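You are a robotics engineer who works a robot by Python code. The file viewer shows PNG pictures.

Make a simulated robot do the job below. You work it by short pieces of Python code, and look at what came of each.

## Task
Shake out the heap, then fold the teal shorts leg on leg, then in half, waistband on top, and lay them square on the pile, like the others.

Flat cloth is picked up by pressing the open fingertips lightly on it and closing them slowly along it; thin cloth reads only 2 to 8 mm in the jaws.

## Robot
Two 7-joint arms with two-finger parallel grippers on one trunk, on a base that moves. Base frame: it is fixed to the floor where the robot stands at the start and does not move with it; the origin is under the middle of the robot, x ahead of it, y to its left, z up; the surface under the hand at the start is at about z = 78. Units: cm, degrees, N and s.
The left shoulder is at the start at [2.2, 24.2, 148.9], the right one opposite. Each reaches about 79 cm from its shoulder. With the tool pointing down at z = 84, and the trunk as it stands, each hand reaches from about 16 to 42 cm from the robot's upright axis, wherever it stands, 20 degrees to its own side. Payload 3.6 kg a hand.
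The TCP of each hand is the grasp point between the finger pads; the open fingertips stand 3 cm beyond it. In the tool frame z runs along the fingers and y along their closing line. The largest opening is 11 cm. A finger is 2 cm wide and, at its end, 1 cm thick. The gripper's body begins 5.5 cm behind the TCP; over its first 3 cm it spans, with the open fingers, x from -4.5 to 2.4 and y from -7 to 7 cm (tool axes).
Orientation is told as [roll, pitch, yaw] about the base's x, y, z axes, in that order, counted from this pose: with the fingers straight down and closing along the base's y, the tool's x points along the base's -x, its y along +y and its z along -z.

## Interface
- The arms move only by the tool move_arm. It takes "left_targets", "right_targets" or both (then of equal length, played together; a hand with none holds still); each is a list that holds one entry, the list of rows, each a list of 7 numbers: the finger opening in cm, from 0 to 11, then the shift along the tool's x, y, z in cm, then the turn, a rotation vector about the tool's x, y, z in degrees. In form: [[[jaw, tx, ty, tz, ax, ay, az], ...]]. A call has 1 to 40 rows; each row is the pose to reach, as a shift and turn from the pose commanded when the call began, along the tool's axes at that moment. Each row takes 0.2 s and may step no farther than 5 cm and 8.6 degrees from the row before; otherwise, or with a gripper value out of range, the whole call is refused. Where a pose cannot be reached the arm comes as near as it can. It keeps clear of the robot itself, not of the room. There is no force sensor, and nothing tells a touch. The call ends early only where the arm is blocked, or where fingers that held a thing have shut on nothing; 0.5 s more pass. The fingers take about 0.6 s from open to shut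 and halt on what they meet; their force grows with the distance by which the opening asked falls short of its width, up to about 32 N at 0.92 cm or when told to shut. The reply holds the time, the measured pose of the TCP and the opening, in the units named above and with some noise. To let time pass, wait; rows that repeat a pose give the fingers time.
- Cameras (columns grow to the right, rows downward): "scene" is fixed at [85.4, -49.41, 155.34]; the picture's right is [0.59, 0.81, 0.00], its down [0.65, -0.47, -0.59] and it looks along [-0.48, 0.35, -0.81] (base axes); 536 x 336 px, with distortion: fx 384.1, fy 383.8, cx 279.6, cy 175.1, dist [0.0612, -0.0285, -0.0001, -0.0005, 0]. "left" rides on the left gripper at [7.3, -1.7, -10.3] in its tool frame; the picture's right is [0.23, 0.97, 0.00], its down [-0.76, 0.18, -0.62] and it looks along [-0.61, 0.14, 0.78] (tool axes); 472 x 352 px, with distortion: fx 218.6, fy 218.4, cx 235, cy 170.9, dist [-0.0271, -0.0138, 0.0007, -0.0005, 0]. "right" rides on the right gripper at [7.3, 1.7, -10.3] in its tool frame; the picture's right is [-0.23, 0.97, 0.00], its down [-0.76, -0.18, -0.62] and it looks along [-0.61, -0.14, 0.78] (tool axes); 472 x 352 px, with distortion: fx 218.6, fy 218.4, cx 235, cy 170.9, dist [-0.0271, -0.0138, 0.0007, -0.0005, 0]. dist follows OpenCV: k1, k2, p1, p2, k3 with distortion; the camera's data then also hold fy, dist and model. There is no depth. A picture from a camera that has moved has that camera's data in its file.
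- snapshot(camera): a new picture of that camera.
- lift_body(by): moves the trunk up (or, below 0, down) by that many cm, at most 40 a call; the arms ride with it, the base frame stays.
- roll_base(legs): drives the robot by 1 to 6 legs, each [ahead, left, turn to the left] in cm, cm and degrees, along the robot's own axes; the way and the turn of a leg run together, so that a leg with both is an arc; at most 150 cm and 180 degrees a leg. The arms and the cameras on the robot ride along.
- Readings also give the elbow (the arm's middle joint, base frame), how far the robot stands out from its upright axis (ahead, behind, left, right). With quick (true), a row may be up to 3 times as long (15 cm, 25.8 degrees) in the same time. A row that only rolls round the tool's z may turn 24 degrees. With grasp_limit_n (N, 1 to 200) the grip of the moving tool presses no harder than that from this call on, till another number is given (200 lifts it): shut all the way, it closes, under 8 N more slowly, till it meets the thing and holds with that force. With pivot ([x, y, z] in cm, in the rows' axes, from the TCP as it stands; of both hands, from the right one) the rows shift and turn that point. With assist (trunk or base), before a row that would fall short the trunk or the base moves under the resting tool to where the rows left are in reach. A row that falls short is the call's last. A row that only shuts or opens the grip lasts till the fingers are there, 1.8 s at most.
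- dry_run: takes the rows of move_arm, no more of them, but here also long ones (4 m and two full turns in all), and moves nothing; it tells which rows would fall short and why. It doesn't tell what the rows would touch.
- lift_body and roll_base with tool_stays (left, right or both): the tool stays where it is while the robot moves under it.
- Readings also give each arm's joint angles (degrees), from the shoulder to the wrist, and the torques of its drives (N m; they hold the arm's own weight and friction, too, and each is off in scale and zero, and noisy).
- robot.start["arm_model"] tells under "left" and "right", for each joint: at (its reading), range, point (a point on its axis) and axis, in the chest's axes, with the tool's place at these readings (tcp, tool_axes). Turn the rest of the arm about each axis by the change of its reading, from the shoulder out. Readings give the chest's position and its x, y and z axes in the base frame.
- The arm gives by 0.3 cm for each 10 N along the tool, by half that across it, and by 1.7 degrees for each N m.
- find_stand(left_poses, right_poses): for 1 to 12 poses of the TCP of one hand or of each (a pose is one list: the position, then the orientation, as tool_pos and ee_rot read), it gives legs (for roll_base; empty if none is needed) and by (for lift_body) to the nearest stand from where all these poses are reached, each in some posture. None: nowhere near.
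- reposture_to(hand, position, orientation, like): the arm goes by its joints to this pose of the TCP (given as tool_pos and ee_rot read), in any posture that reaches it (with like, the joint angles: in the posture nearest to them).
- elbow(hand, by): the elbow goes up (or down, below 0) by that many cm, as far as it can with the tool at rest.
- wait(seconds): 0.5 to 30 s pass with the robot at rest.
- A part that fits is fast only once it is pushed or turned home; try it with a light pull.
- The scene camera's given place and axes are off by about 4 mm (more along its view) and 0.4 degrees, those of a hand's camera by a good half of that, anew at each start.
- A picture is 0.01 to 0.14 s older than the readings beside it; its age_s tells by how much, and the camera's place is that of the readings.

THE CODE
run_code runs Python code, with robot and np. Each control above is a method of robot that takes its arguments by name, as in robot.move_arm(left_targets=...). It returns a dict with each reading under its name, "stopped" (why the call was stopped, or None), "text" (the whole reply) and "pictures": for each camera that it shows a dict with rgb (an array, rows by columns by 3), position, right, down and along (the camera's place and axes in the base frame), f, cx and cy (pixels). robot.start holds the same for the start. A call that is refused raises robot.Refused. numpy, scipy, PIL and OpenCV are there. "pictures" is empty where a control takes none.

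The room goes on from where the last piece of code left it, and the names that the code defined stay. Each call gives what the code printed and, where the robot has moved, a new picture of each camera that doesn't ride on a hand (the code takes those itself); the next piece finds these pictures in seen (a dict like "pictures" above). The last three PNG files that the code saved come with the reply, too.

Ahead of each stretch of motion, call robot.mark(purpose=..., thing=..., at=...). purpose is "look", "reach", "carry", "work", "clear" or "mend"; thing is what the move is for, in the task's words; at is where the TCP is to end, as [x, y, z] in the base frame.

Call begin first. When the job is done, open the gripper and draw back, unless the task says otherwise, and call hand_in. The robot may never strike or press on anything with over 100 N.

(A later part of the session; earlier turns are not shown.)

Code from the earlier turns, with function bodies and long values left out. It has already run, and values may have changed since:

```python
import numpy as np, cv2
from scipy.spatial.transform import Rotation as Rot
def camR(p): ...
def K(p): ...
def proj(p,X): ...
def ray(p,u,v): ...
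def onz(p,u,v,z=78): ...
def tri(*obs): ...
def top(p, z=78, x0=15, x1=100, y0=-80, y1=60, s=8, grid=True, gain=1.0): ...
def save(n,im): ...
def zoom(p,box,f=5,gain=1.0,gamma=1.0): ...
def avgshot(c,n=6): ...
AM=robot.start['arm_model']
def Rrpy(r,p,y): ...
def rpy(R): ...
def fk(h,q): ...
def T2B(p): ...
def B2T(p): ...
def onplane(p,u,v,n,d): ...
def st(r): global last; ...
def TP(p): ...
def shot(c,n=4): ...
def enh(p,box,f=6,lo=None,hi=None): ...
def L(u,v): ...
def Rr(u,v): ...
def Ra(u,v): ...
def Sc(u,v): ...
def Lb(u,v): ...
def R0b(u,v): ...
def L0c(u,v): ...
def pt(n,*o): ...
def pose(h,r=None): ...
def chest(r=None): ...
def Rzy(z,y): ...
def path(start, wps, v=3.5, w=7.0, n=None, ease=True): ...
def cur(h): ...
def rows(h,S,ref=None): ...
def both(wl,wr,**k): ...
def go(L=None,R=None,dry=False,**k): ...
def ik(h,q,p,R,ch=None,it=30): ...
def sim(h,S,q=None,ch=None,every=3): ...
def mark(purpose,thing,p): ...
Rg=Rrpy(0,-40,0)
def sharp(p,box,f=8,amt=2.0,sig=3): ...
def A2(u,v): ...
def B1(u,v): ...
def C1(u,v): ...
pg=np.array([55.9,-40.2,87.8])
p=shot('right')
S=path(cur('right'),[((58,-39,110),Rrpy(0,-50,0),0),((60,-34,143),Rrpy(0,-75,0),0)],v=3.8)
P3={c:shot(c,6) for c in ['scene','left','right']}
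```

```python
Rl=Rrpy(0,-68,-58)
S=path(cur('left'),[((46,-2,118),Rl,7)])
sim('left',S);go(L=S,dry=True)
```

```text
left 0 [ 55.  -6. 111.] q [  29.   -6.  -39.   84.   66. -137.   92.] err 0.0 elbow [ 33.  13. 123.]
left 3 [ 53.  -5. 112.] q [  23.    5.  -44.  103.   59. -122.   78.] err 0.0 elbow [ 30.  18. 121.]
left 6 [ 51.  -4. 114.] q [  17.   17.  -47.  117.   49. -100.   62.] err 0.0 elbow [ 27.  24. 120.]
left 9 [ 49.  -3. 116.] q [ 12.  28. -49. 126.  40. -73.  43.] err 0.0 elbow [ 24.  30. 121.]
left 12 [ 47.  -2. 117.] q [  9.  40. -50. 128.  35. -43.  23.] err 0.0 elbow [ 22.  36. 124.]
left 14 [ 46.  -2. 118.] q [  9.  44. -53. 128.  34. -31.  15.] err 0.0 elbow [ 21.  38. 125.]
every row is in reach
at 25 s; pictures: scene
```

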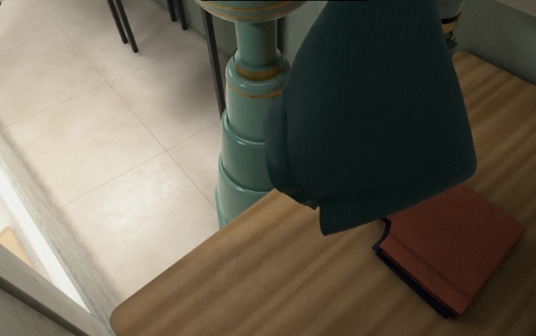

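```python
mark('reach','waistband of the teal shorts',S[-1][0])
go(L=S)
P4={c:shot(c,12) for c in ['scene','left']}
save('a',zoom(P4['left'],(0,0,472,280),3,1.6)[::-1,::-1].copy())
```

```text
stopped None t 28.4
left T [ 45.9  -1.9 118.1] rpyT [  0.5 -68.  -58.3] open 7.1 q [8.7, 44.1, -52.3, 128.1, 33.0, -31.1, 15.6] elbT [ 21.3  37.6 125.4]
right T [ 60.1 -34.  143. ] rpyT [  0.7 -74.7  -0.7] open 0.49 q [35.4, 59.1, -29.3, 140.9, 42.4, -90.5, 85.4] elbT [ 28.3 -56.9 136.2]
baseT [13.7 -6.6] -0.1 chest [14.88, -5.13, 148.88] out [49.0, 31.0, 52.0, 58.0]
at 28 s; pictures: scene, a.png
```

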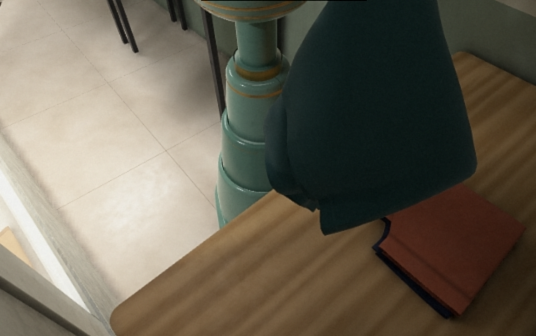

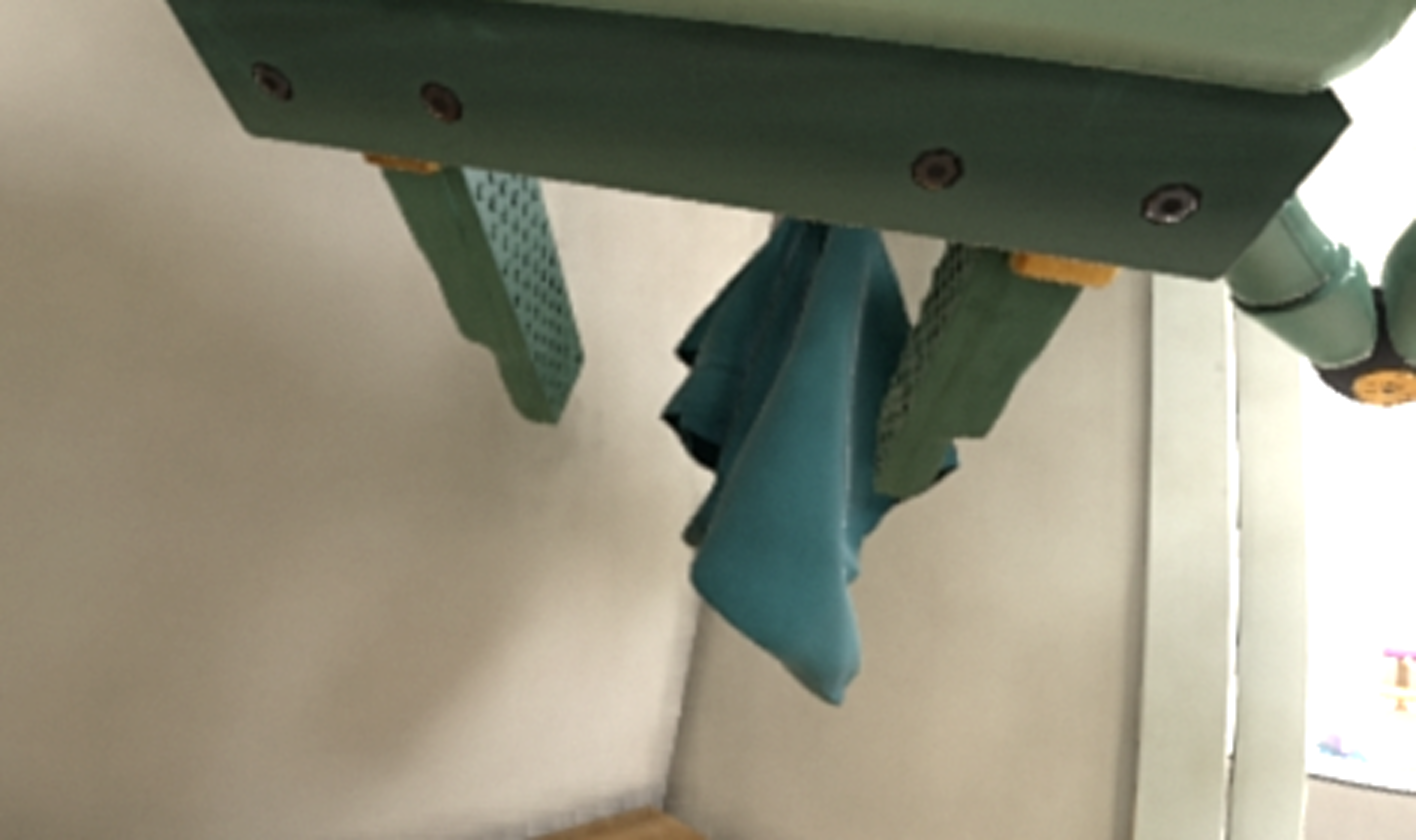

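```python
P4['left']=shot('left',30)
box=(145,35,260,215)
save('a',zoom(P4['left'],box,7,2.6)[::-1,::-1].copy())
save('b',sharp(P4['left'],box,7,amt=3,sig=2.5)[::-1,::-1].copy())
def F3(p,u,v): return (p,472-(u+.5)/3-.5,280-(v+.5)/3-.5)
for n,uv in [('low',(838,703)),('left low',(692,580)),('l2',(685,538)),('l3',(664,415)),('l4',(677,352)),('r',(957,465)),('r2',(853,578))]:
    o=F3(P4['left'],*uv);d=ray(*o)
    print(n,[np.round(o[0]['position']+t*d,1) for t in (30,40,50)],np.round(proj(P4['scene'],[o[0]['position']+t*d for t in (30,40,50)])).tolist())
```

```text
low [array([ 50.2, -19.2, 109.1]), array([ 54.3, -28.1, 107. ]), array([ 58.3, -37. , 105. ])] [[335.0, 109.0], [314.0, 158.0], [291.0, 212.0]]
left low [array([ 56.2, -16.2, 112.3]), array([ 62.3, -24.1, 111.3]), array([ 68.3, -32. , 110.3])] [[378.0, 105.0], [374.0, 157.0], [370.0, 218.0]]
l2 [array([ 56.8, -15.8, 113.9]), array([ 63.1, -23.6, 113.4]), array([ 69.3, -31.4, 113. ])] [[385.0, 98.0], [384.0, 149.0], [383.0, 210.0]]
l3 [array([ 58.3, -14.3, 118.9]), array([ 65. , -21.6, 120.1]), array([ 71.7, -28.9, 121.4])] [[407.0, 72.0], [418.0, 115.0], [432.0, 171.0]]
l4 [array([ 58. , -13.9, 121.8]), array([ 64.6, -21.1, 124. ]), array([ 71.3, -28.2, 126.2])] [[413.0, 53.0], [427.0, 88.0], [447.0, 136.0]]
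r [array([ 47.2, -20.8, 119.2]), array([ 50.2, -30.2, 120.5]), array([ 53.3, -39.6, 121.9])] [[321.0, 55.0], [289.0, 86.0], [249.0, 125.0]]
r2 [array([ 50.6, -19.7, 113.8]), array([ 54.8, -28.8, 113.3]), array([ 58.9, -37.8, 112.9])] [[338.0, 90.0], [317.0, 135.0], [291.0, 189.0]]
at 28 s; pictures: a.png, b.png
```

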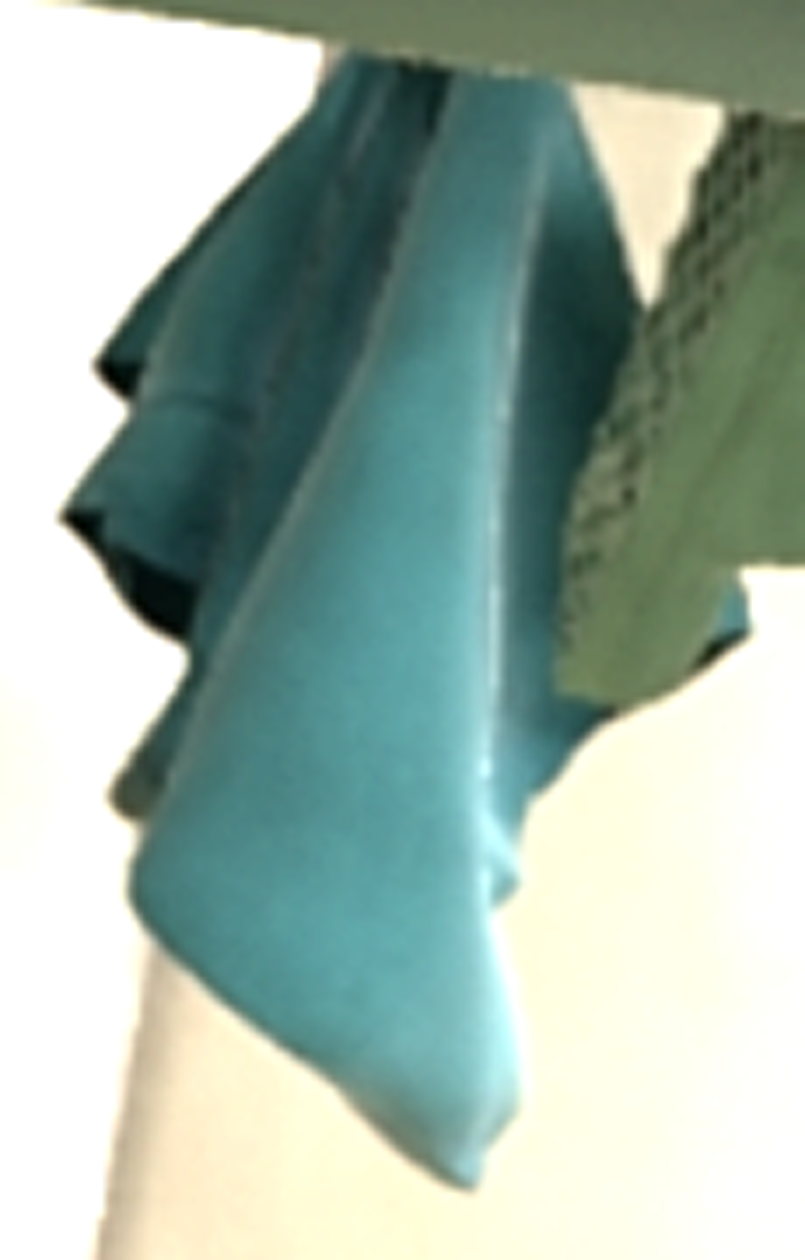

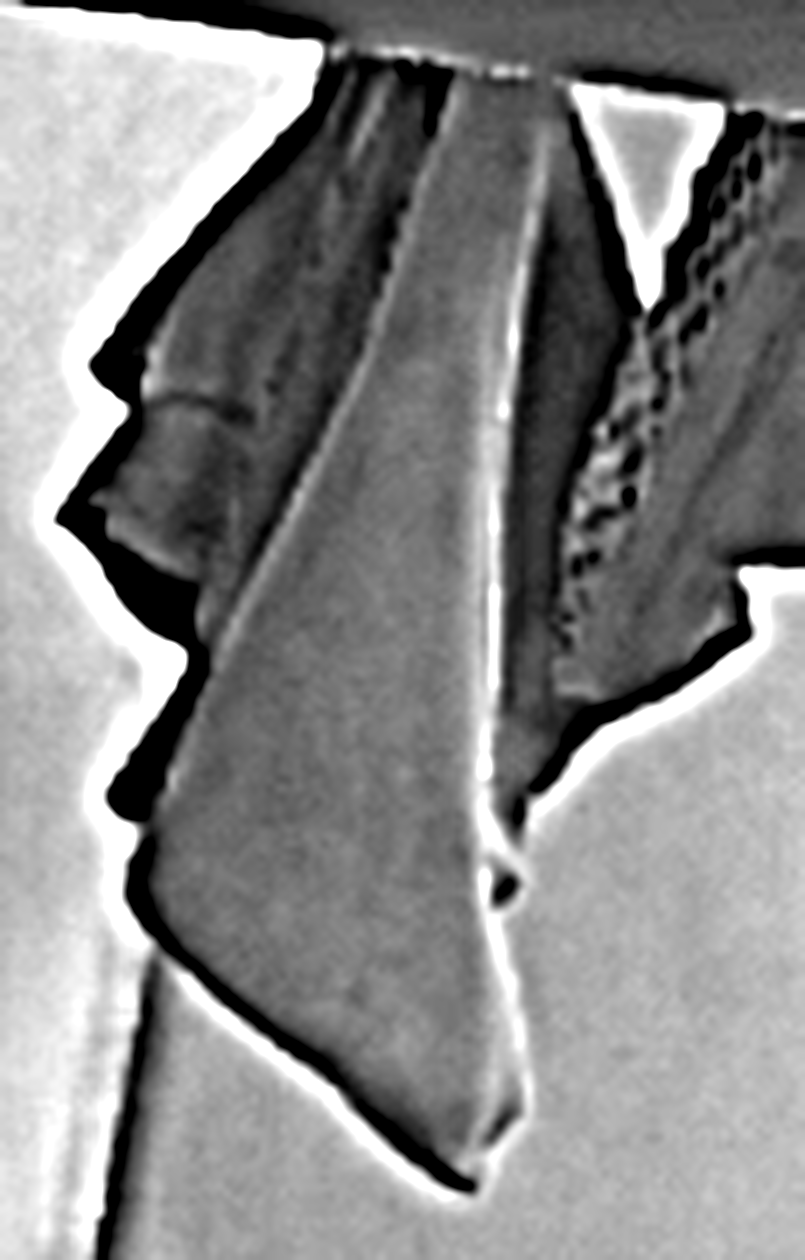

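```python
SR=path(cur('right'),[((60,-31,141),Rrpy(0,-75,58),0)],w=5.5)
sim('right',SR);go(R=SR,dry=True)
SL=path(cur('left'),[(pose('left')[0],pose('left')[1],10)],n=len(SR))
```

```text
right 0 [ 60. -34. 143.] q [ 35.  61. -29. 141.  42. -86.  84.] err 0.0 elbow [ 28. -57. 137.]
right 3 [ 60. -33. 142.] q [ 30.  71. -27. 137.  44. -58.  69.] err 0.0 elbow [ 24. -60. 140.]
right 6 [ 60. -32. 142.] q [ 33.  78. -32. 131.  57. -32.  44.] err 0.0 elbow [ 23. -61. 143.]
right 9 [ 60. -32. 141.] q [ 42.  78. -42. 122. 109. -24. -14.] err 0.0 elbow [ 23. -61. 144.]
right 12 [ 60. -31. 141.] q [ 40.  73. -37. 114. 135. -39. -36.] err 0.0 elbow [ 25. -60. 142.]
every row is in reach
at 28 s; pictures: scene
```

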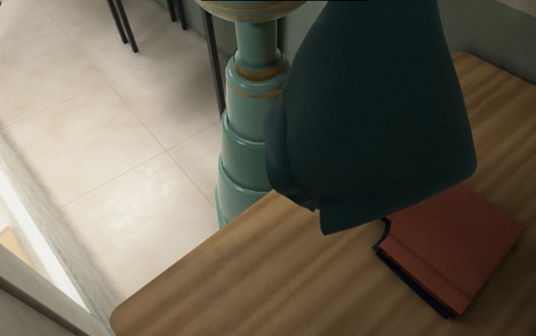

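```python
SR=path(cur('right'),[((61,-30,139),Rrpy(0,-72,58),0)],w=5.5)
SL=path(cur('left'),[((46,-2,117.5),Rl,10)],n=len(SR))
mark('work','turn the teal shorts, waistband to the left hand',SR[-1][0])
go(L=SL,R=SR)
P5={c:shot(c,20) for c in ['scene','left']}
box=(130,25,300,215)
save('a',zoom(P5['left'],box,6,2.4)[::-1,::-1].copy())
save('b',sharp(P5['left'],box,6,amt=3,sig=2.5)[::-1,::-1].copy())
save('c',zoom(P5['scene'],(230,0,500,270),4,3.5))
```

```text
stopped None t 31.4
left T [ 46.1  -2.1 117.5] rpyT [ -0.1 -67.9 -58. ] open 10.0 q [9.3, 43.9, -53.1, 126.9, 33.4, -29.9, 14.8] elbT [ 21.5  37.5 125.3]
right T [ 61.  -30.1 139. ] rpyT [ -1.4 -72.   59. ] open 0.48 q [42.2, 70.1, -40.0, 113.0, 127.3, -40.2, -31.1] elbT [ 26.3 -59.5 141.1]
baseT [13.7 -6.6] -0.1 chest [14.89, -5.1, 148.79] out [50.0, 31.0, 52.0, 60.0]
at 34 s; pictures: scene, a.png, b.png, c.png
```

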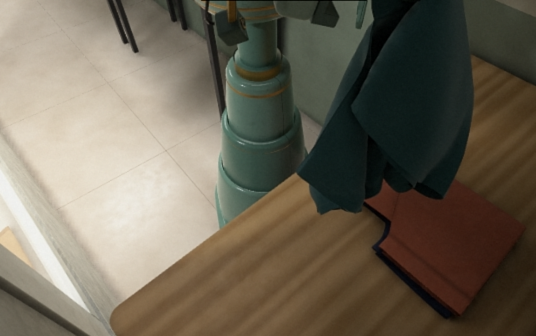

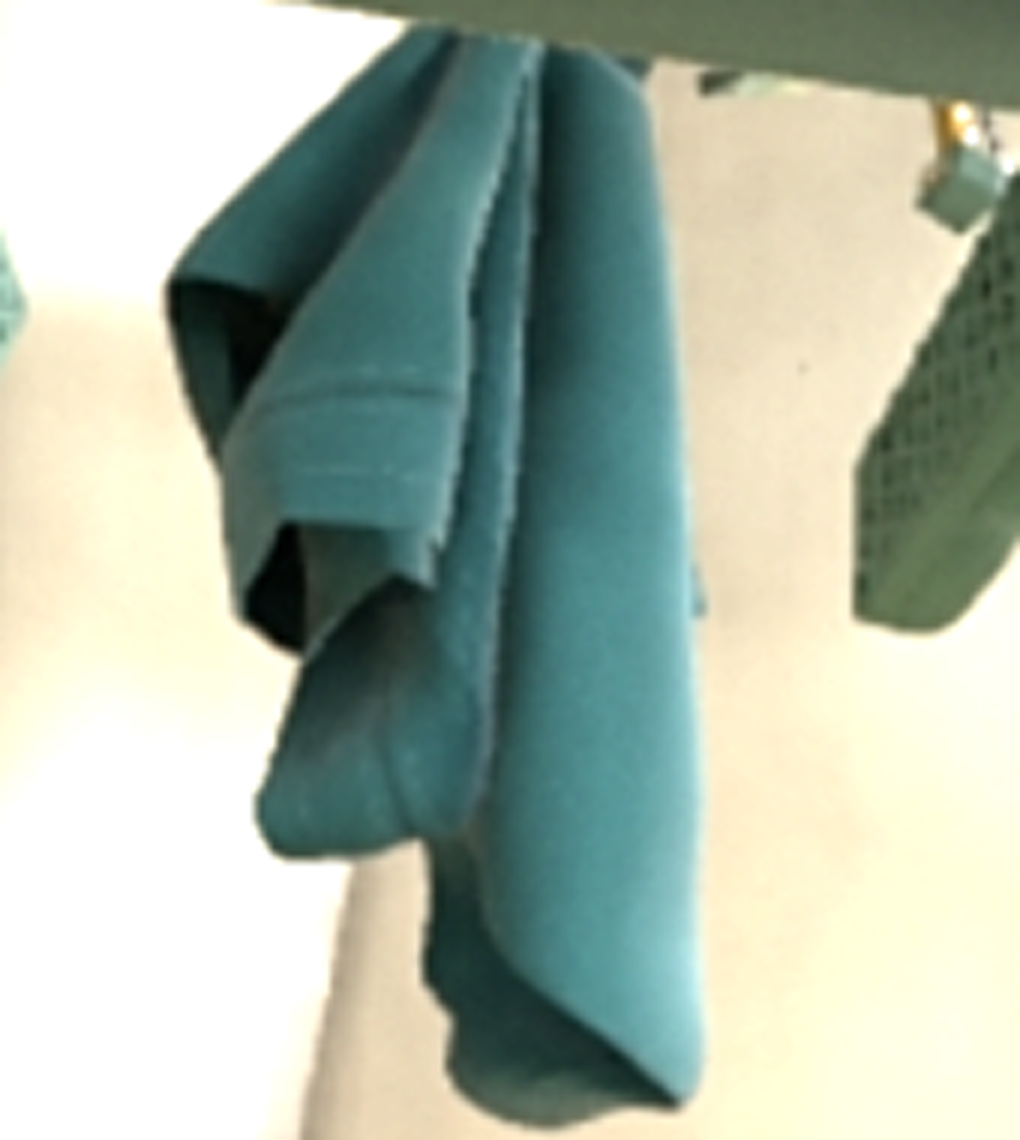

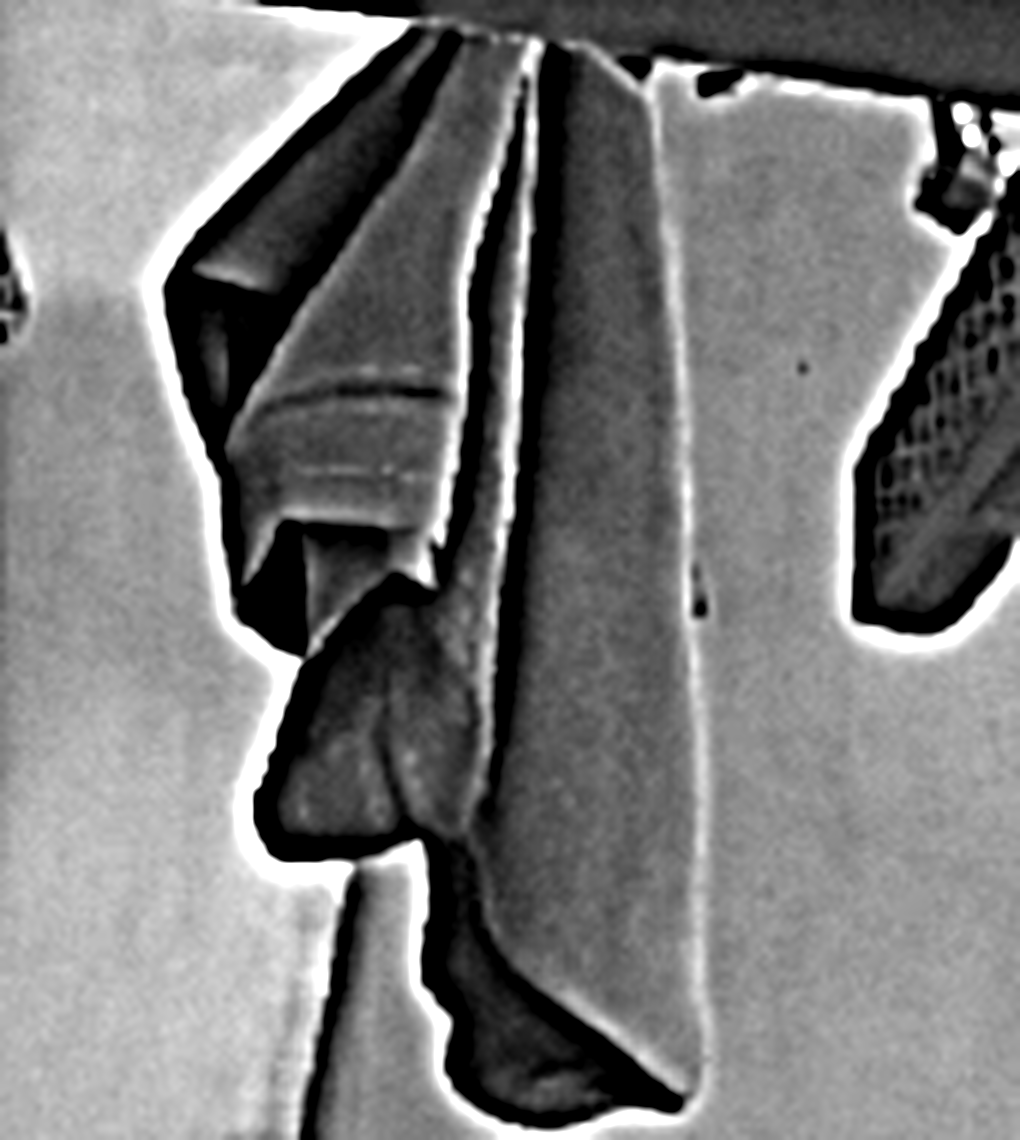

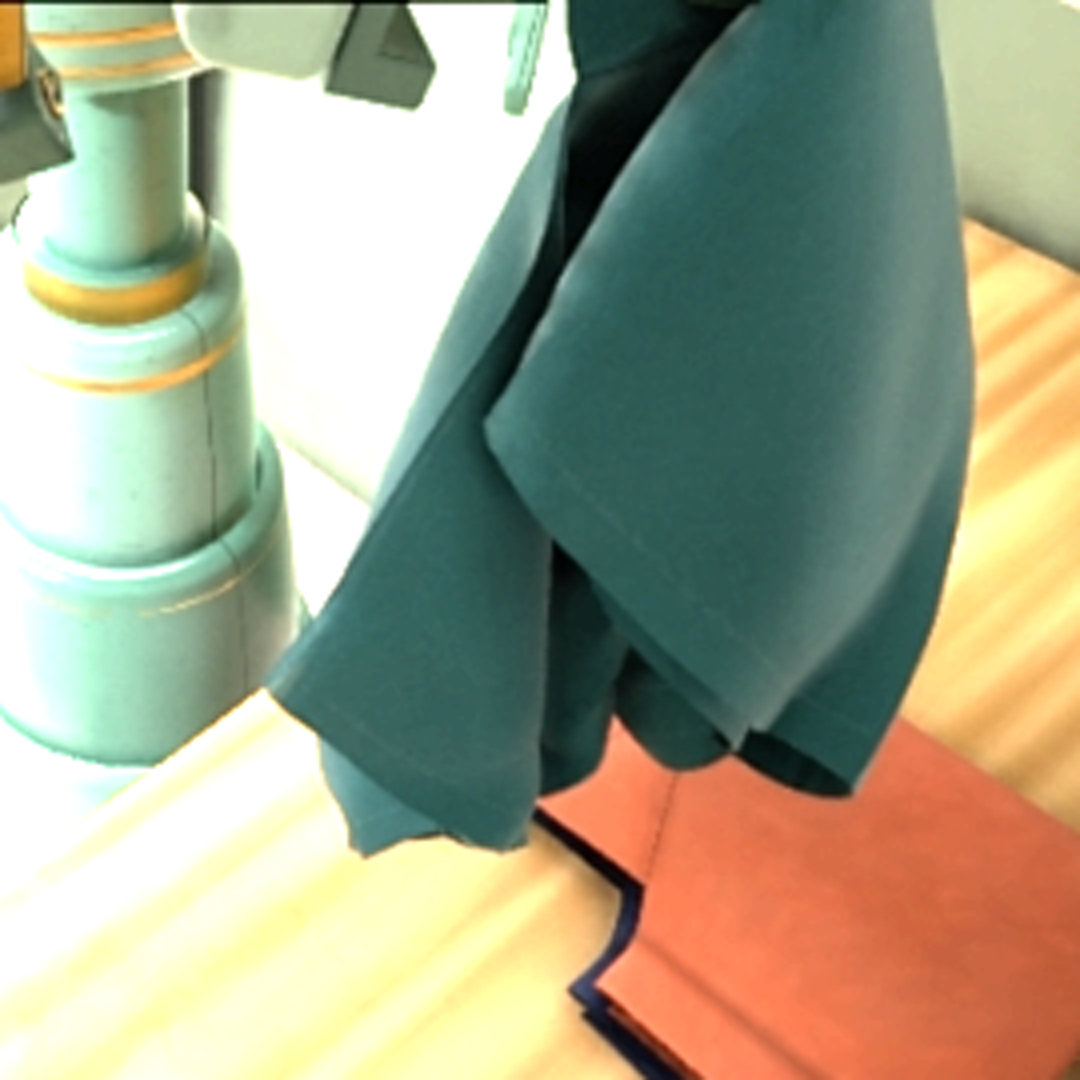

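```python
def FB(p,box,f,u,v): return (p,box[2]-(u+.5)/f-.5,box[3]-(v+.5)/f-.5)
b5=(130,25,300,215);b4=(145,35,260,215)
# the earlier view, carried along with the garment's turn
Rz=Rot.from_euler('z',58,degrees=True).as_matrix()
c4=np.array([62.3,-34,142.4]);c5=np.array([62.2,-28.2,138.4])
def carried(p):
    q=dict(p);q['position']=c5+Rz@(p['position']-c4)
    for k in ['right','down','along']: q[k]=Rz@p[k]
    return q
L4=carried(P4['left']);S4=carried(P4['scene'])
im=zoom(P5['scene'],(230,0,500,270),4,3.5)
for n,uv,col in [('corner',(272,850),(255,0,0)),('groove end',(420,838),(255,255,0)),('hemcorner',(682,1103),(0,0,255)),('band',(432,585),(255,0,255))]:
    o=FB(P5['left'],b5,6,*uv);d=ray(*o)
    for t in range(30,52,2):
        X=o[0]['position']+t*d;q=(proj(P5['scene'],X)[0]-[230,0])*4
        cv2.circle(im,(int(q[0]),int(q[1])),3,col,-1);cv2.putText(im,str(t),(int(q[0])+4,int(q[1])),0,.4,col,1)
    print(n,[np.round(o[0]['position']+t*d,1) for t in (34,38,42)])
save('a',im)
pt('corner',FB(P5['left'],b5,6,272,850),FB(L4,b4,7,115,810))
pt('hem',FB(P5['left'],b5,6,682,1103),FB(L4,b4,7,470,1188))
pt('hem b',FB(P5['left'],b5,6,682,1103),FB(L4,b4,7,135,890))
pt('band',FB(P5['left'],b5,6,285,520),FB(L4,b4,7,62,515))
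pt('upper',FB(P5['left'],b5,6,168,285),FB(L4,b4,7,95,365),(S4,477,170))
```

```text
corner [array([ 59.6, -18.4, 109.1]), array([ 62.1, -21.4, 108.5]), array([ 64.7, -24.5, 107.9])]
groove end [array([ 57. , -20.5, 110.1]), array([ 59.2, -23.8, 109.6]), array([ 61.4, -27.1, 109.1])]
hemcorner [array([ 50.7, -23.1, 106.3]), array([ 52.1, -26.7, 105.3]), array([ 53.6, -30.2, 104.3])]
band [array([ 57.9, -20.2, 116. ]), array([ 60.2, -23.5, 116.2]), array([ 62.5, -26.8, 116.3])]
corner [ 61.9 -21.2 108.7] [0.13 0.13]
hem [ 54.3 -32.1 103.2] [0.54 0.54]
hem b [ 50.7 -23.1 107. ] [0.77 0.77]
band [ 61.  -17.7 116.9] [0.15 0.15]
upper [ 66.5 -16.1 123. ] [0.63 0.54 0.94]
at 34 s; pictures: a.png
```

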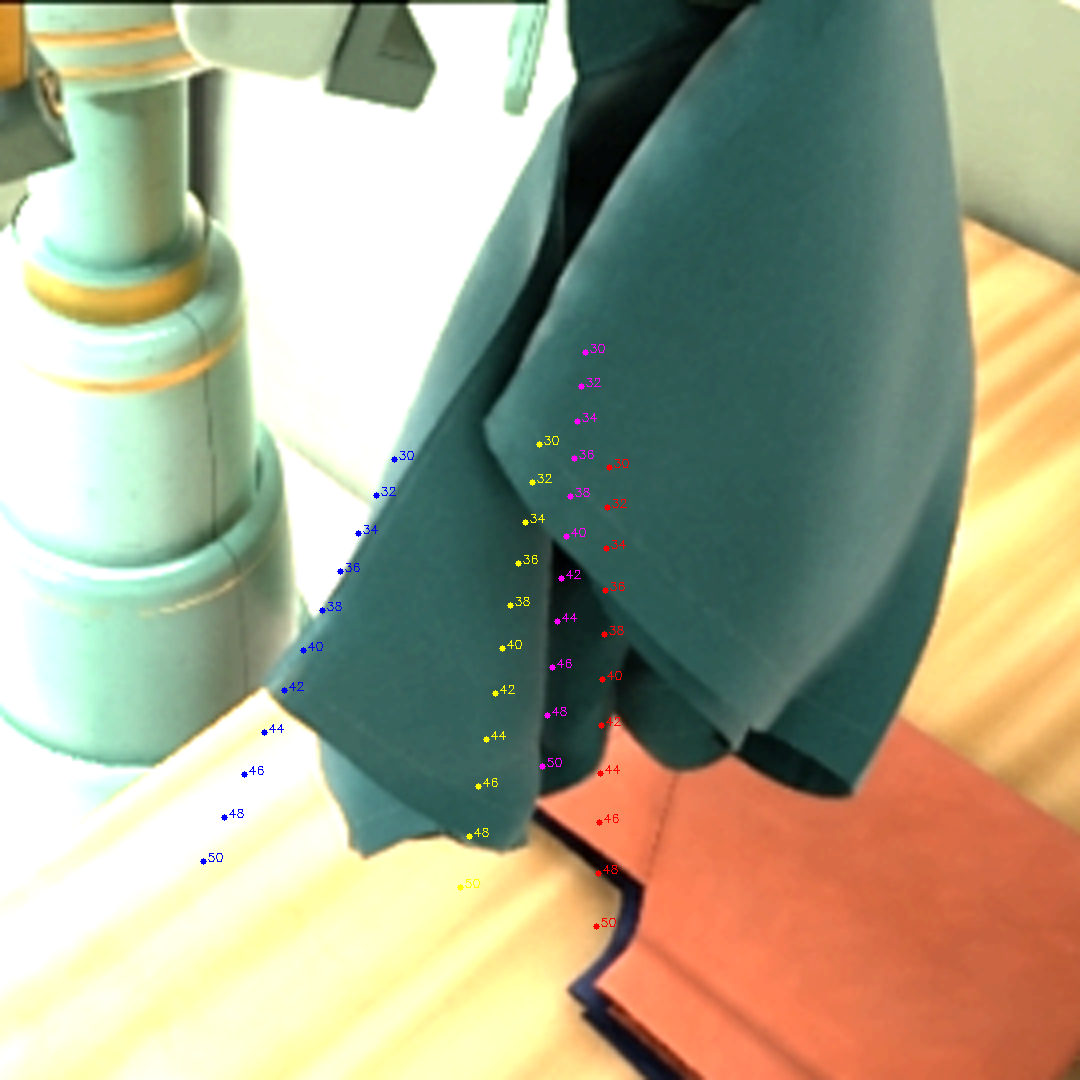

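```python
pr,Rr_=pose('right')
pr2=np.array([58,-31,139.]);dy=27
Rz2=Rot.from_euler('z',dy,degrees=True).as_matrix()
cor=pr2+Rz2@(np.array([61.9,-21.2,108.7])-pr);print('corner',cor)
Rl=Rrpy(0,-80,-103)
pre=cor+[0,0,1.8]-9*Rl[:,2]
SL,SR=both([((53,-2,114),Rrpy(0,-74,-82),8),(pre,Rl,7)],[(pr2,Rz2@Rr_,0)],w=6)
sim('left',SL);sim('right',SR);go(L=SL,R=SR,dry=True)
```

```text
corner [ 54.80823219 -22.65917819 108.65      ]
left 0 [ 47.  -2. 117.] q [ 14.  45. -57. 124.  37. -26.  11.] err 0.0 elbow [ 23.  38. 126.]
left 3 [ 51.  -2. 115.] q [  68.   43. -117.  104.   52.   20.   -3.] err 0.0 elbow [ 38.  37. 138.]
left 6 [ 55.  -5. 113.] q [  77.   23. -134.   78.   28.   52.   13.] err 0.0 elbow [ 44.  28. 140.]
left 9 [ 57. -14. 112.] q [  70.    1. -137.   46.   17.   73.   21.] err 0.0 elbow [ 45.  16. 136.]
right 0 [ 61. -30. 139.] q [ 42.  70. -39. 112. 130. -42. -33.] err 0.0 elbow [ 26. -59. 141.]
right 3 [ 60. -30. 139.] q [ 41.  68. -37. 107. 143. -55. -41.] err 0.0 elbow [ 27. -59. 140.]
right 6 [ 59. -31. 139.] q [ 43.  65. -36. 101. 153. -69. -44.] err 0.0 elbow [ 28. -58. 140.]
right 9 [ 58. -31. 139.] q [ 46.  63. -37.  97. 159. -80. -45.] err 0.0 elbow [ 29. -58. 139.]
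every row is in reach
at 34 s; pictures: scene
```

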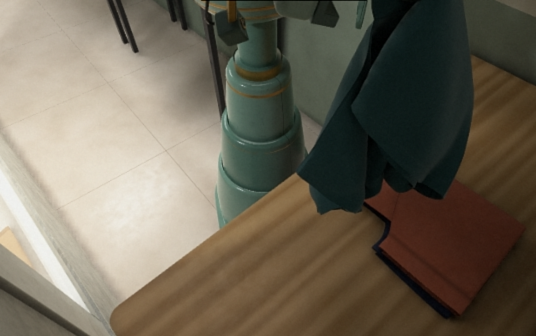

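```python
def ikel(h,q,p,R,eldir,ch=None,it=60):
    # IK that also draws the elbow toward a direction (table axes)
    c,C=ch or chest();pt_=C.T@(np.asarray(p)-c);Rt=C.T@R;q=np.array(q,float);rg=np.array(AM[h]['range'])
    sh=np.array(AM[h]['point'][1]);wr=pt_-19*Rt[:,2];u=wr-sh;D=np.linalg.norm(u);u/=D
    a=(31.33**2-28.95**2+D*D)/(2*D);rad=np.sqrt(max(31.33**2-a*a,0));e_=C.T@np.array(eldir,float);e_-=u*(e_@u);e_/=np.linalg.norm(e_)
    E=sh+a*u+rad*e_
    for i in range(it):
        x,Rx,pts,ax=fk(h,q)
        Je=np.cross(ax,pts[3]-pts).T;Je[:,3:]=0
        e=np.r_[pt_-x,20*Rot.from_matrix(Rt@Rx.T).as_rotvec(),.3*(E-pts[3])]
        if np.linalg.norm(e)<.03: break
        J=np.vstack([np.cross(ax,x-pts).T,20*ax.T,.3*Je])
        dq=np.linalg.solve(J.T@J+.5*np.eye(7),J.T@e)
        dq*=min(1,.3/np.abs(dq).max())
        q=np.clip(q+np.degrees(dq),rg[:,0],rg[:,1])
    return q,np.linalg.norm(e[:6]),c+C@pts[3]
Rl=Rrpy(0,-68,-100)
pre=cor+[0,0,2.2]-10*Rl[:,2]
for ed in [(0,0,-1),(0,1,-1),(0,1,0),(0,1,1)]:
    q,e,el=ikel('left',[10,40,-50,100,-50,-50,90],pre,Rl,ed);print(ed,np.round(q),round(e,2),np.round(el))
SL,SR=both([((52,-3,115),Rrpy(0,-55,-80),8),(pre,Rl,7)],[(pr2,Rz2@Rr_,0)],w=6)
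sim('left',SL,every=1);
```

```text
(0, 0, -1) [  26.   -8.  -16.   68.   99. -102.  -51.] 0.0 [ 32.  13. 122.]
(0, 1, -1) [ 39.  11. -53.  68. 122. -71. -61.] 0.02 [ 37.  21. 126.]
(0, 1, 0) [ 59.  18. -90.  68. -50.  49.  72.] 0.0 [ 42.  24. 133.]
(0, 1, 1) [  81.    8. -134.   68.   19.   47.   32.] 0.0 [ 47.  20. 142.]
left 0 [ 47.  -2. 117.] q [ 13.  45. -56. 125.  37. -29.  13.] err 0.0 elbow [ 23.  38. 126.]
left 1 [ 48.  -2. 117.] q [ 22.  46. -62. 122.  44. -28.   9.] err 0.0 elbow [ 26.  38. 127.]
left 2 [ 49.  -2. 116.] q [ 32.  47. -71. 118.  55. -26.   2.] err 0.0 elbow [ 29.  39. 130.]
left 3 [ 50.  -2. 116.] q [ 43.  46. -80. 114.  68. -25.  -7.] err 0.0 elbow [ 32.  38. 132.]
left 4 [ 51.  -3. 115.] q [ 52.  45. -87. 109.  82. -25. -18.] err 0.0 elbow [ 35.  37. 134.]
left 5 [ 52.  -3. 115.] q [ 56.  42. -90. 104. 100. -27. -34.] err 0.0 elbow [ 37.  36. 135.]
left 6 [ 53.  -5. 115.] q [ 54.  39. -86.  98. 116. -32. -50.] err 0.0 elbow [ 37.  35. 133.]
left 7 [ 54.  -7. 115.] q [ 51.  33. -82.  90. 126. -39. -59.] err 0.0 elbow [ 38.  32. 132.]
left 8 [ 55. -10. 115.] q [ 50.  26. -78.  81. 132. -47. -66.] err 0.0 elbow [ 39.  29. 130.]
left 9 [ 56. -12. 115.] q [ 50.  20. -76.  73. 137. -53. -70.] err 0.0 elbow [ 40.  26. 130.]
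left 10 [ 56. -14. 115.] q [ 50.  16. -75.  68. 140. -56. -72.] err 0.0 elbow [ 40.  24. 129.]
at 34 s; pictures: none, as the robot has not moved
```

```python
pre=cor+[0,0,1.5]-11.5*Rl[:,2]
SL,SR=both([((52,-3,115),Rrpy(0,-55,-80),8),(pre,Rl,7)],[(pr2,Rz2@Rr_,0)],w=6)
mark('reach','end of the waistband',pre)
go(L=SL,R=SR)
P6={c:shot(c,10) for c in ['scene','left']}
box=(80,0,400,260)
save('a',zoom(P6['left'],box,4,2.2)[::-1,::-1].copy())
save('c',zoom(P6['scene'],(180,0,480,270),4,3.0))
```

```text
stopped None t 36.7
left T [ 56.7 -12.2 114.4] rpyT [   0.1  -68.3 -100. ] open 7.11 q [48.0, 17.7, -71.4, 68.6, 138.4, -59.3, -71.2] elbT [ 39.2  24.4 128.9]
right T [ 58.1 -31.  139. ] rpyT [ -0.8 -72.   85.5] open 0.48 q [45.3, 62.3, -36.6, 96.9, 158.8, -80.6, -44.2] elbT [ 29.4 -57.6 139.1]
baseT [13.7 -6.6] -0.1 chest [14.9, -5.11, 148.79] out [52.0, 31.0, 39.0, 58.0]
at 39 s; pictures: scene, a.png, c.png
```

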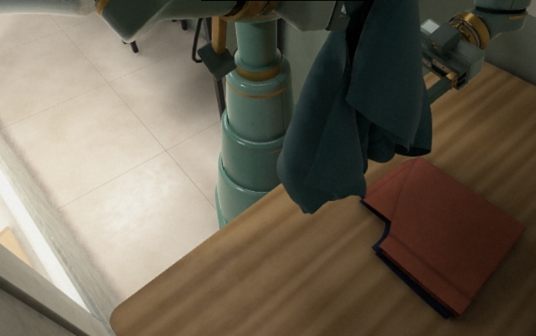

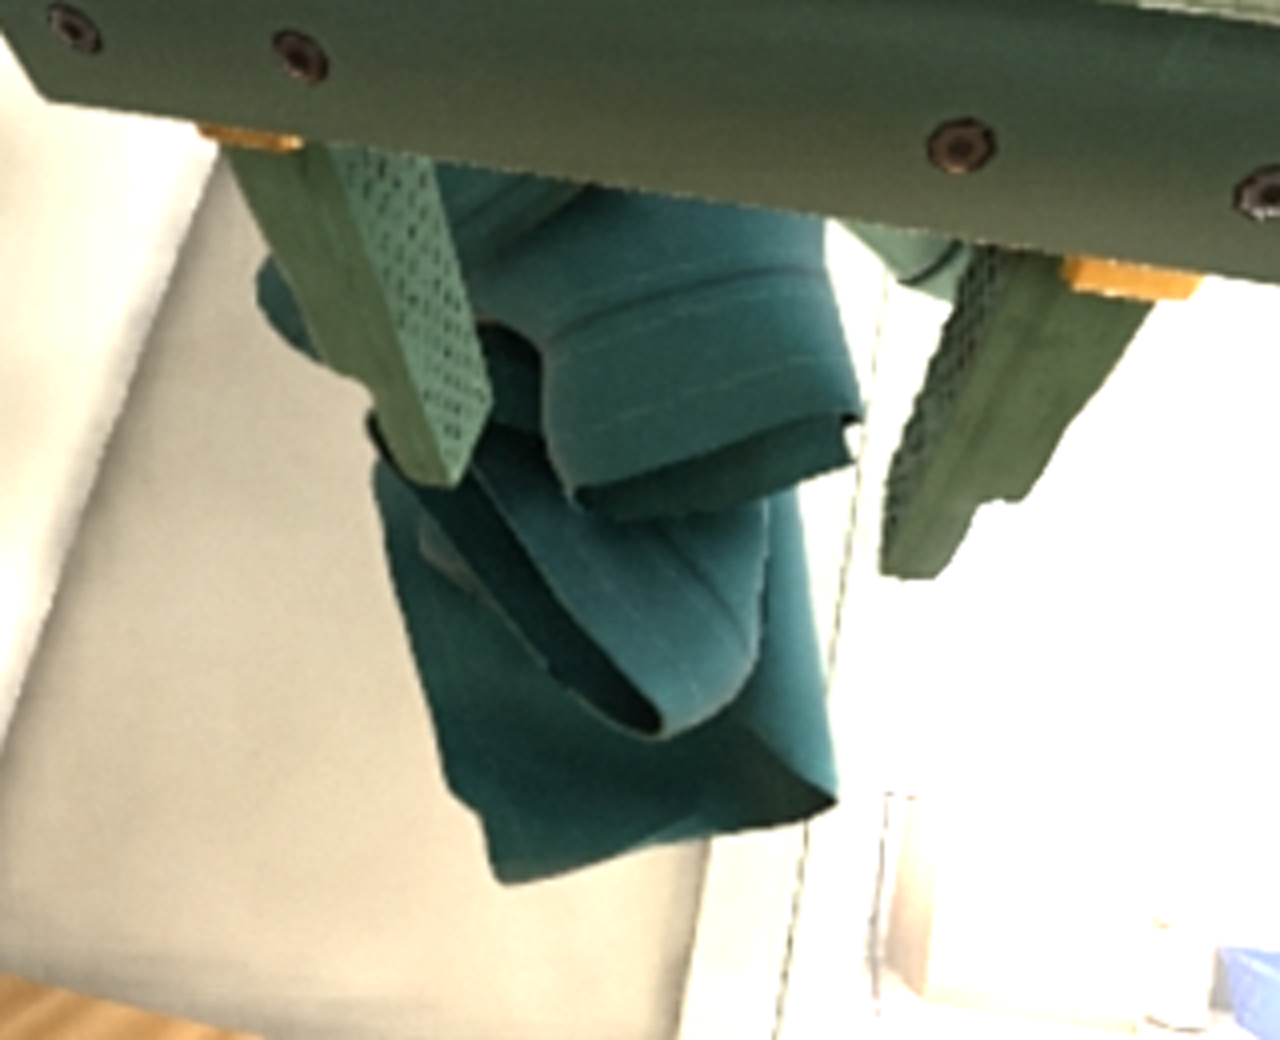

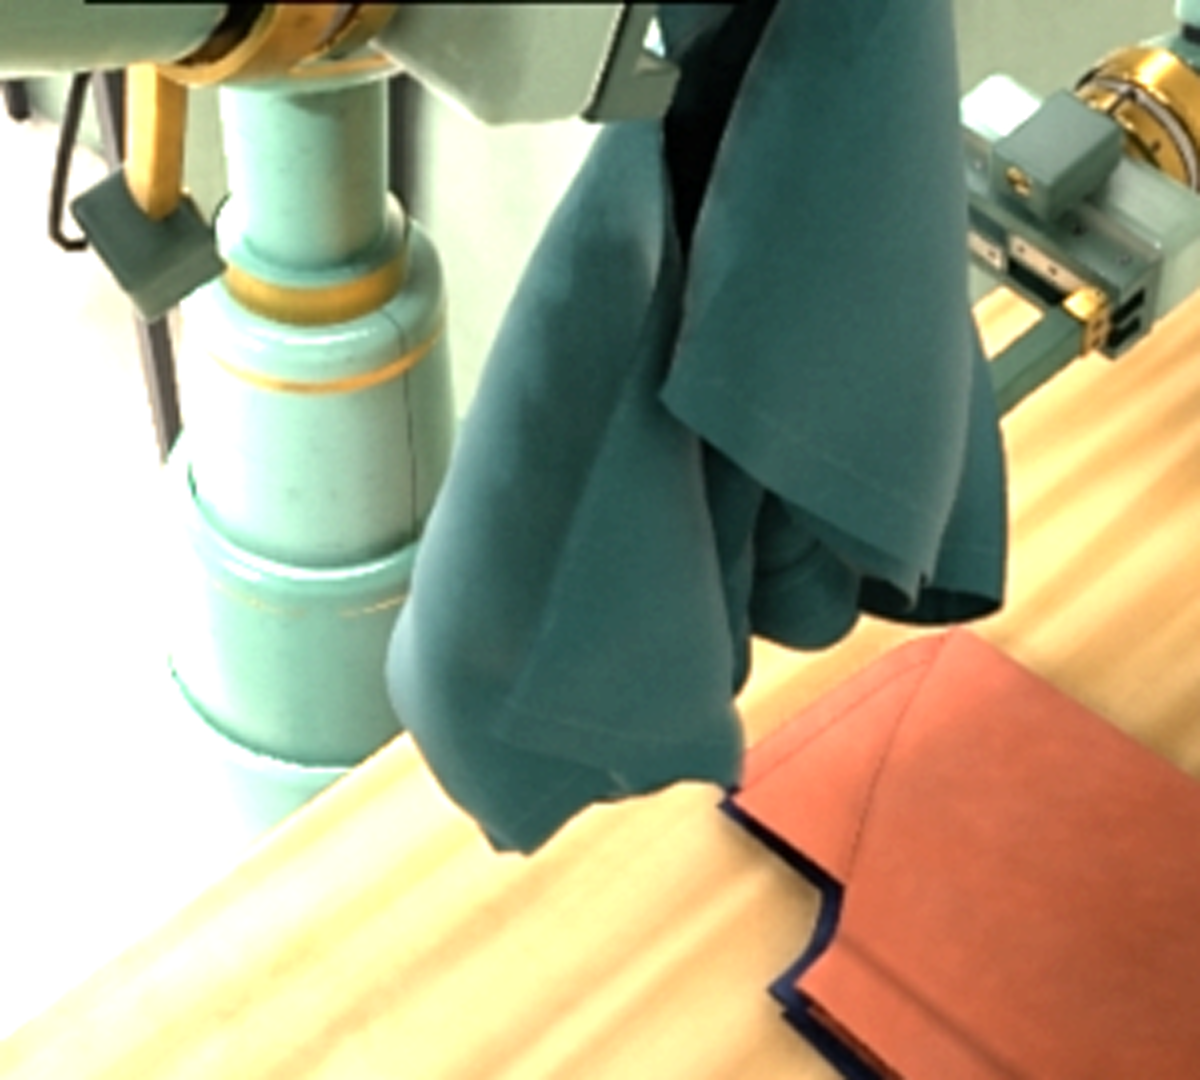

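```python
def carry(p,a,b):
    (pa,Ra_),(pb,Rb_)=a,b;M=Rb_@Ra_.T
    q=dict(p);q['position']=pb+M@(p['position']-pa)
    for k in ['right','down','along']: q[k]=M@p[k]
    return q
a_=(np.array([61,-30,139.]),np.eye(3));b_=(np.array([58,-31,139.]),Rz2)
L5=carry(P5['left'],a_,b_);L4b=carry(L4,a_,b_)
b6=(80,0,400,260)
c1=pt('corner',FB(P6['left'],b6,4,660,735),FB(L5,b5,6,272,850),FB(L4b,b4,7,115,810))
c2=pt('groove end',FB(P6['left'],b6,4,752,665),FB(L5,b5,6,420,838))
c3=pt('groove up',FB(P6['left'],b6,4,665,535),FB(L5,b5,6,387,690))
for uv in [(590,625),(530,545),(480,475)]:
    for uv5 in [(270,770),(287,710),(303,655)]:
        pt(f'edge{uv}{uv5}',FB(P6['left'],b6,4,*uv),FB(L5,b5,6,*uv5))
pt('band upper R',FB(P6['left'],b6,4,858,462),FB(L5,b5,6,432,585))
pt('band upper L',FB(P6['left'],b6,4,578,490),FB(L5,b5,6,285,520))
```

```text
corner [ 54.6 -22.7 108.7] [0.15 0.1  0.21]
groove end [ 52.  -25.4 110.2] [0.33 0.33]
groove up [ 55.2 -25.2 113.3] [0.21 0.21]
edge(590, 625)(270, 770) [ 56.8 -23.  110.5] [0.21 0.21]
edge(590, 625)(287, 710) [ 56.8 -23.1 111.3] [0.62 0.62]
edge(590, 625)(303, 655) [ 56.8 -23.2 112.1] [1.4 1.4]
edge(530, 545)(270, 770) [ 58.6 -23.6 111.2] [1.14 1.14]
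edge(530, 545)(287, 710) [ 58.8 -23.9 112.1] [0.28 0.28]
edge(530, 545)(303, 655) [ 58.9 -24.1 112.9] [0.54 0.54]
edge(480, 475)(270, 770) [ 60.2 -24.  111.9] [2.02 2.02]
edge(480, 475)(287, 710) [ 60.5 -24.5 112.8] [1.14 1.14]
edge(480, 475)(303, 655) [ 60.7 -24.8 113.7] [0.29 0.29]
band upper R [ 50.5 -23.5 116.2] [0.26 0.26]
band upper L [ 57.8 -22.3 115.5] [1.62 1.62]
at 39 s; pictures: none, as the robot has not moved
```

```python
def nrm(v): v=np.array(v,float);return v/np.linalg.norm(v)
e=nrm([.76,-.15,.63]);g=nrm([-.55,-.72,.42]);g=nrm(g-e*(g@e));n=np.cross(e,g)
shift=np.array([-2,4,10.])
a=nrm([np.cos(np.radians(-110)),np.sin(np.radians(-110)),0.06])
ap=nrm(a-n*(a@n));print('off plane',np.degrees(np.arcsin(a@n)),'in plane',np.degrees(np.arctan2(ap@e,ap@g)))
Rl0=pose('left')[1]
y=n if n@Rl0[:,1]>0 else -n
Rl2=Rzy(a,y);print(np.round(Rl2,2),rpy(Rl2))
tip=c1+shift+2.3*e+3.0*g
pg=tip-2.5*a
pre=pg-6.5*a
pr,Rr_=pose('right')
SL,SR=both([(pre,Rl2,5.5)],[(pr+shift,Rr_,0)],w=6)
S2=path(SL[-1],[(pg,Rl2,5.5)])
sim('left',SL+S2,every=2);sim('right',SR);go(L=SL+S2,R=SR+[SR[-1]]*len(S2),dry=True)
print(pre,pg)
```

```text
off plane 27.07334725990788 in plane -5.229465912809559
[[-0.71  0.61 -0.34]
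 [ 0.22 -0.27 -0.94]
 [-0.67 -0.74  0.06]] [-94.62368528 -42.01416394 -16.90158981]
left 0 [ 57. -12. 115.] q [ 48.  17. -71.  68. 140. -61. -70.] err 0.0 elbow [ 39.  24. 129.]
left 2 [ 56. -12. 116.] q [ 49.  16. -71.  64. 148. -67. -64.] err 0.0 elbow [ 40.  23. 129.]
left 4 [ 56. -12. 117.] q [ 50.  14. -71.  60. 157. -73. -56.] err 0.0 elbow [ 40.  23. 129.]
left 6 [ 56. -13. 119.] q [ 50.  13. -71.  57. 164. -79. -48.] err 0.0 elbow [ 40.  22. 129.]
left 8 [ 56. -13. 120.] q [ 46.  11. -62.  55. 164. -85. -36.] err 0.0 elbow [ 39.  21. 128.]
left 10 [ 56. -13. 121.] q [ 44.   9. -58.  55. 164. -89. -28.] err 0.0 elbow [ 39.  20. 127.]
left 12 [ 55. -16. 121.] q [ 44.   6. -59.  56. 161. -84. -29.] err 0.0 elbow [ 39.  19. 127.]
left 14 [ 54. -19. 121.] q [ 43.   3. -60.  56. 158. -80. -30.] err 0.0 elbow [ 38.  17. 127.]
right 0 [ 58. -31. 139.] q [ 46.  62. -37.  97. 159. -80. -44.] err 0.0 elbow [ 29. -58. 139.]
right 3 [ 57. -30. 142.] q [ 49.  63. -37. 101. 158. -79. -39.] err 0.0 elbow [ 30. -58. 140.]
right 6 [ 57. -28. 146.] q [ 54.  63. -37. 103. 157. -78. -33.] err 0.0 elbow [ 31. -58. 141.]
right 9 [ 56. -27. 149.] q [ 58.  62. -37. 105. 156. -78. -28.] err 0.0 elbow [ 31. -57. 142.]
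right 10 [ 56. -27. 149.] q [ 59.  62. -38. 105. 156. -78. -27.] err 0.0 elbow [ 32. -57. 142.]
every row is in reach
[ 55.87936451 -12.79660561 120.92352717] [ 53.66022444 -18.89364284 121.31282705]
at 39 s; pictures: scene
```

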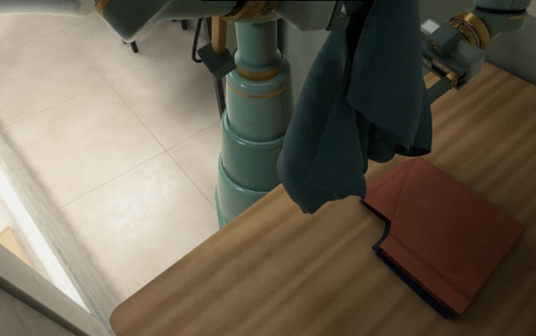

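```python
pre=pg-7.5*a
SL,SR=both([(pre,Rl2,5.5)],[(pr+shift,Rr_,0)],w=6)
mark('reach','end of the waistband',pre)
go(L=SL,R=SR)
P7={c:shot(c,6) for c in ['left']}
def draw(p,box,f,pts,gain=2.0,flip=True):
    im=zoom(p,box,f,gain)
    for X,col in pts:
        q=(proj(p,X)[0]-box[:2]+.5)*f
        cv2.circle(im,(int(q[0]),int(q[1])),5,col,-1)
    return im[::-1,::-1].copy() if flip else im
save('a',draw(P7['left'],b6,4,[(c1+shift,(255,0,0)),(c2+shift,(255,255,0)),(tip,(255,0,255))]))
```

```text
stopped None t 41.8
left T [ 56.3 -11.9 120.9] rpyT [-94.7 -42.1 -16.8] open 5.52 q [38.6, 4.6, -40.3, 53.8, 151.5, -98.8, -19.1] elbT [ 37.1  18.2 125.7]
right T [ 56. -27. 149.] rpyT [ -0.8 -72.1  85.4] open 0.48 q [58.8, 62.0, -37.4, 105.6, 156.0, -77.3, -26.8] elbT [ 31.4 -57.5 142.4]
baseT [13.7 -6.6] -0.1 chest [14.89, -5.12, 148.88] out [55.0, 31.0, 32.0, 58.0]
at 44 s; pictures: scene, a.png
```

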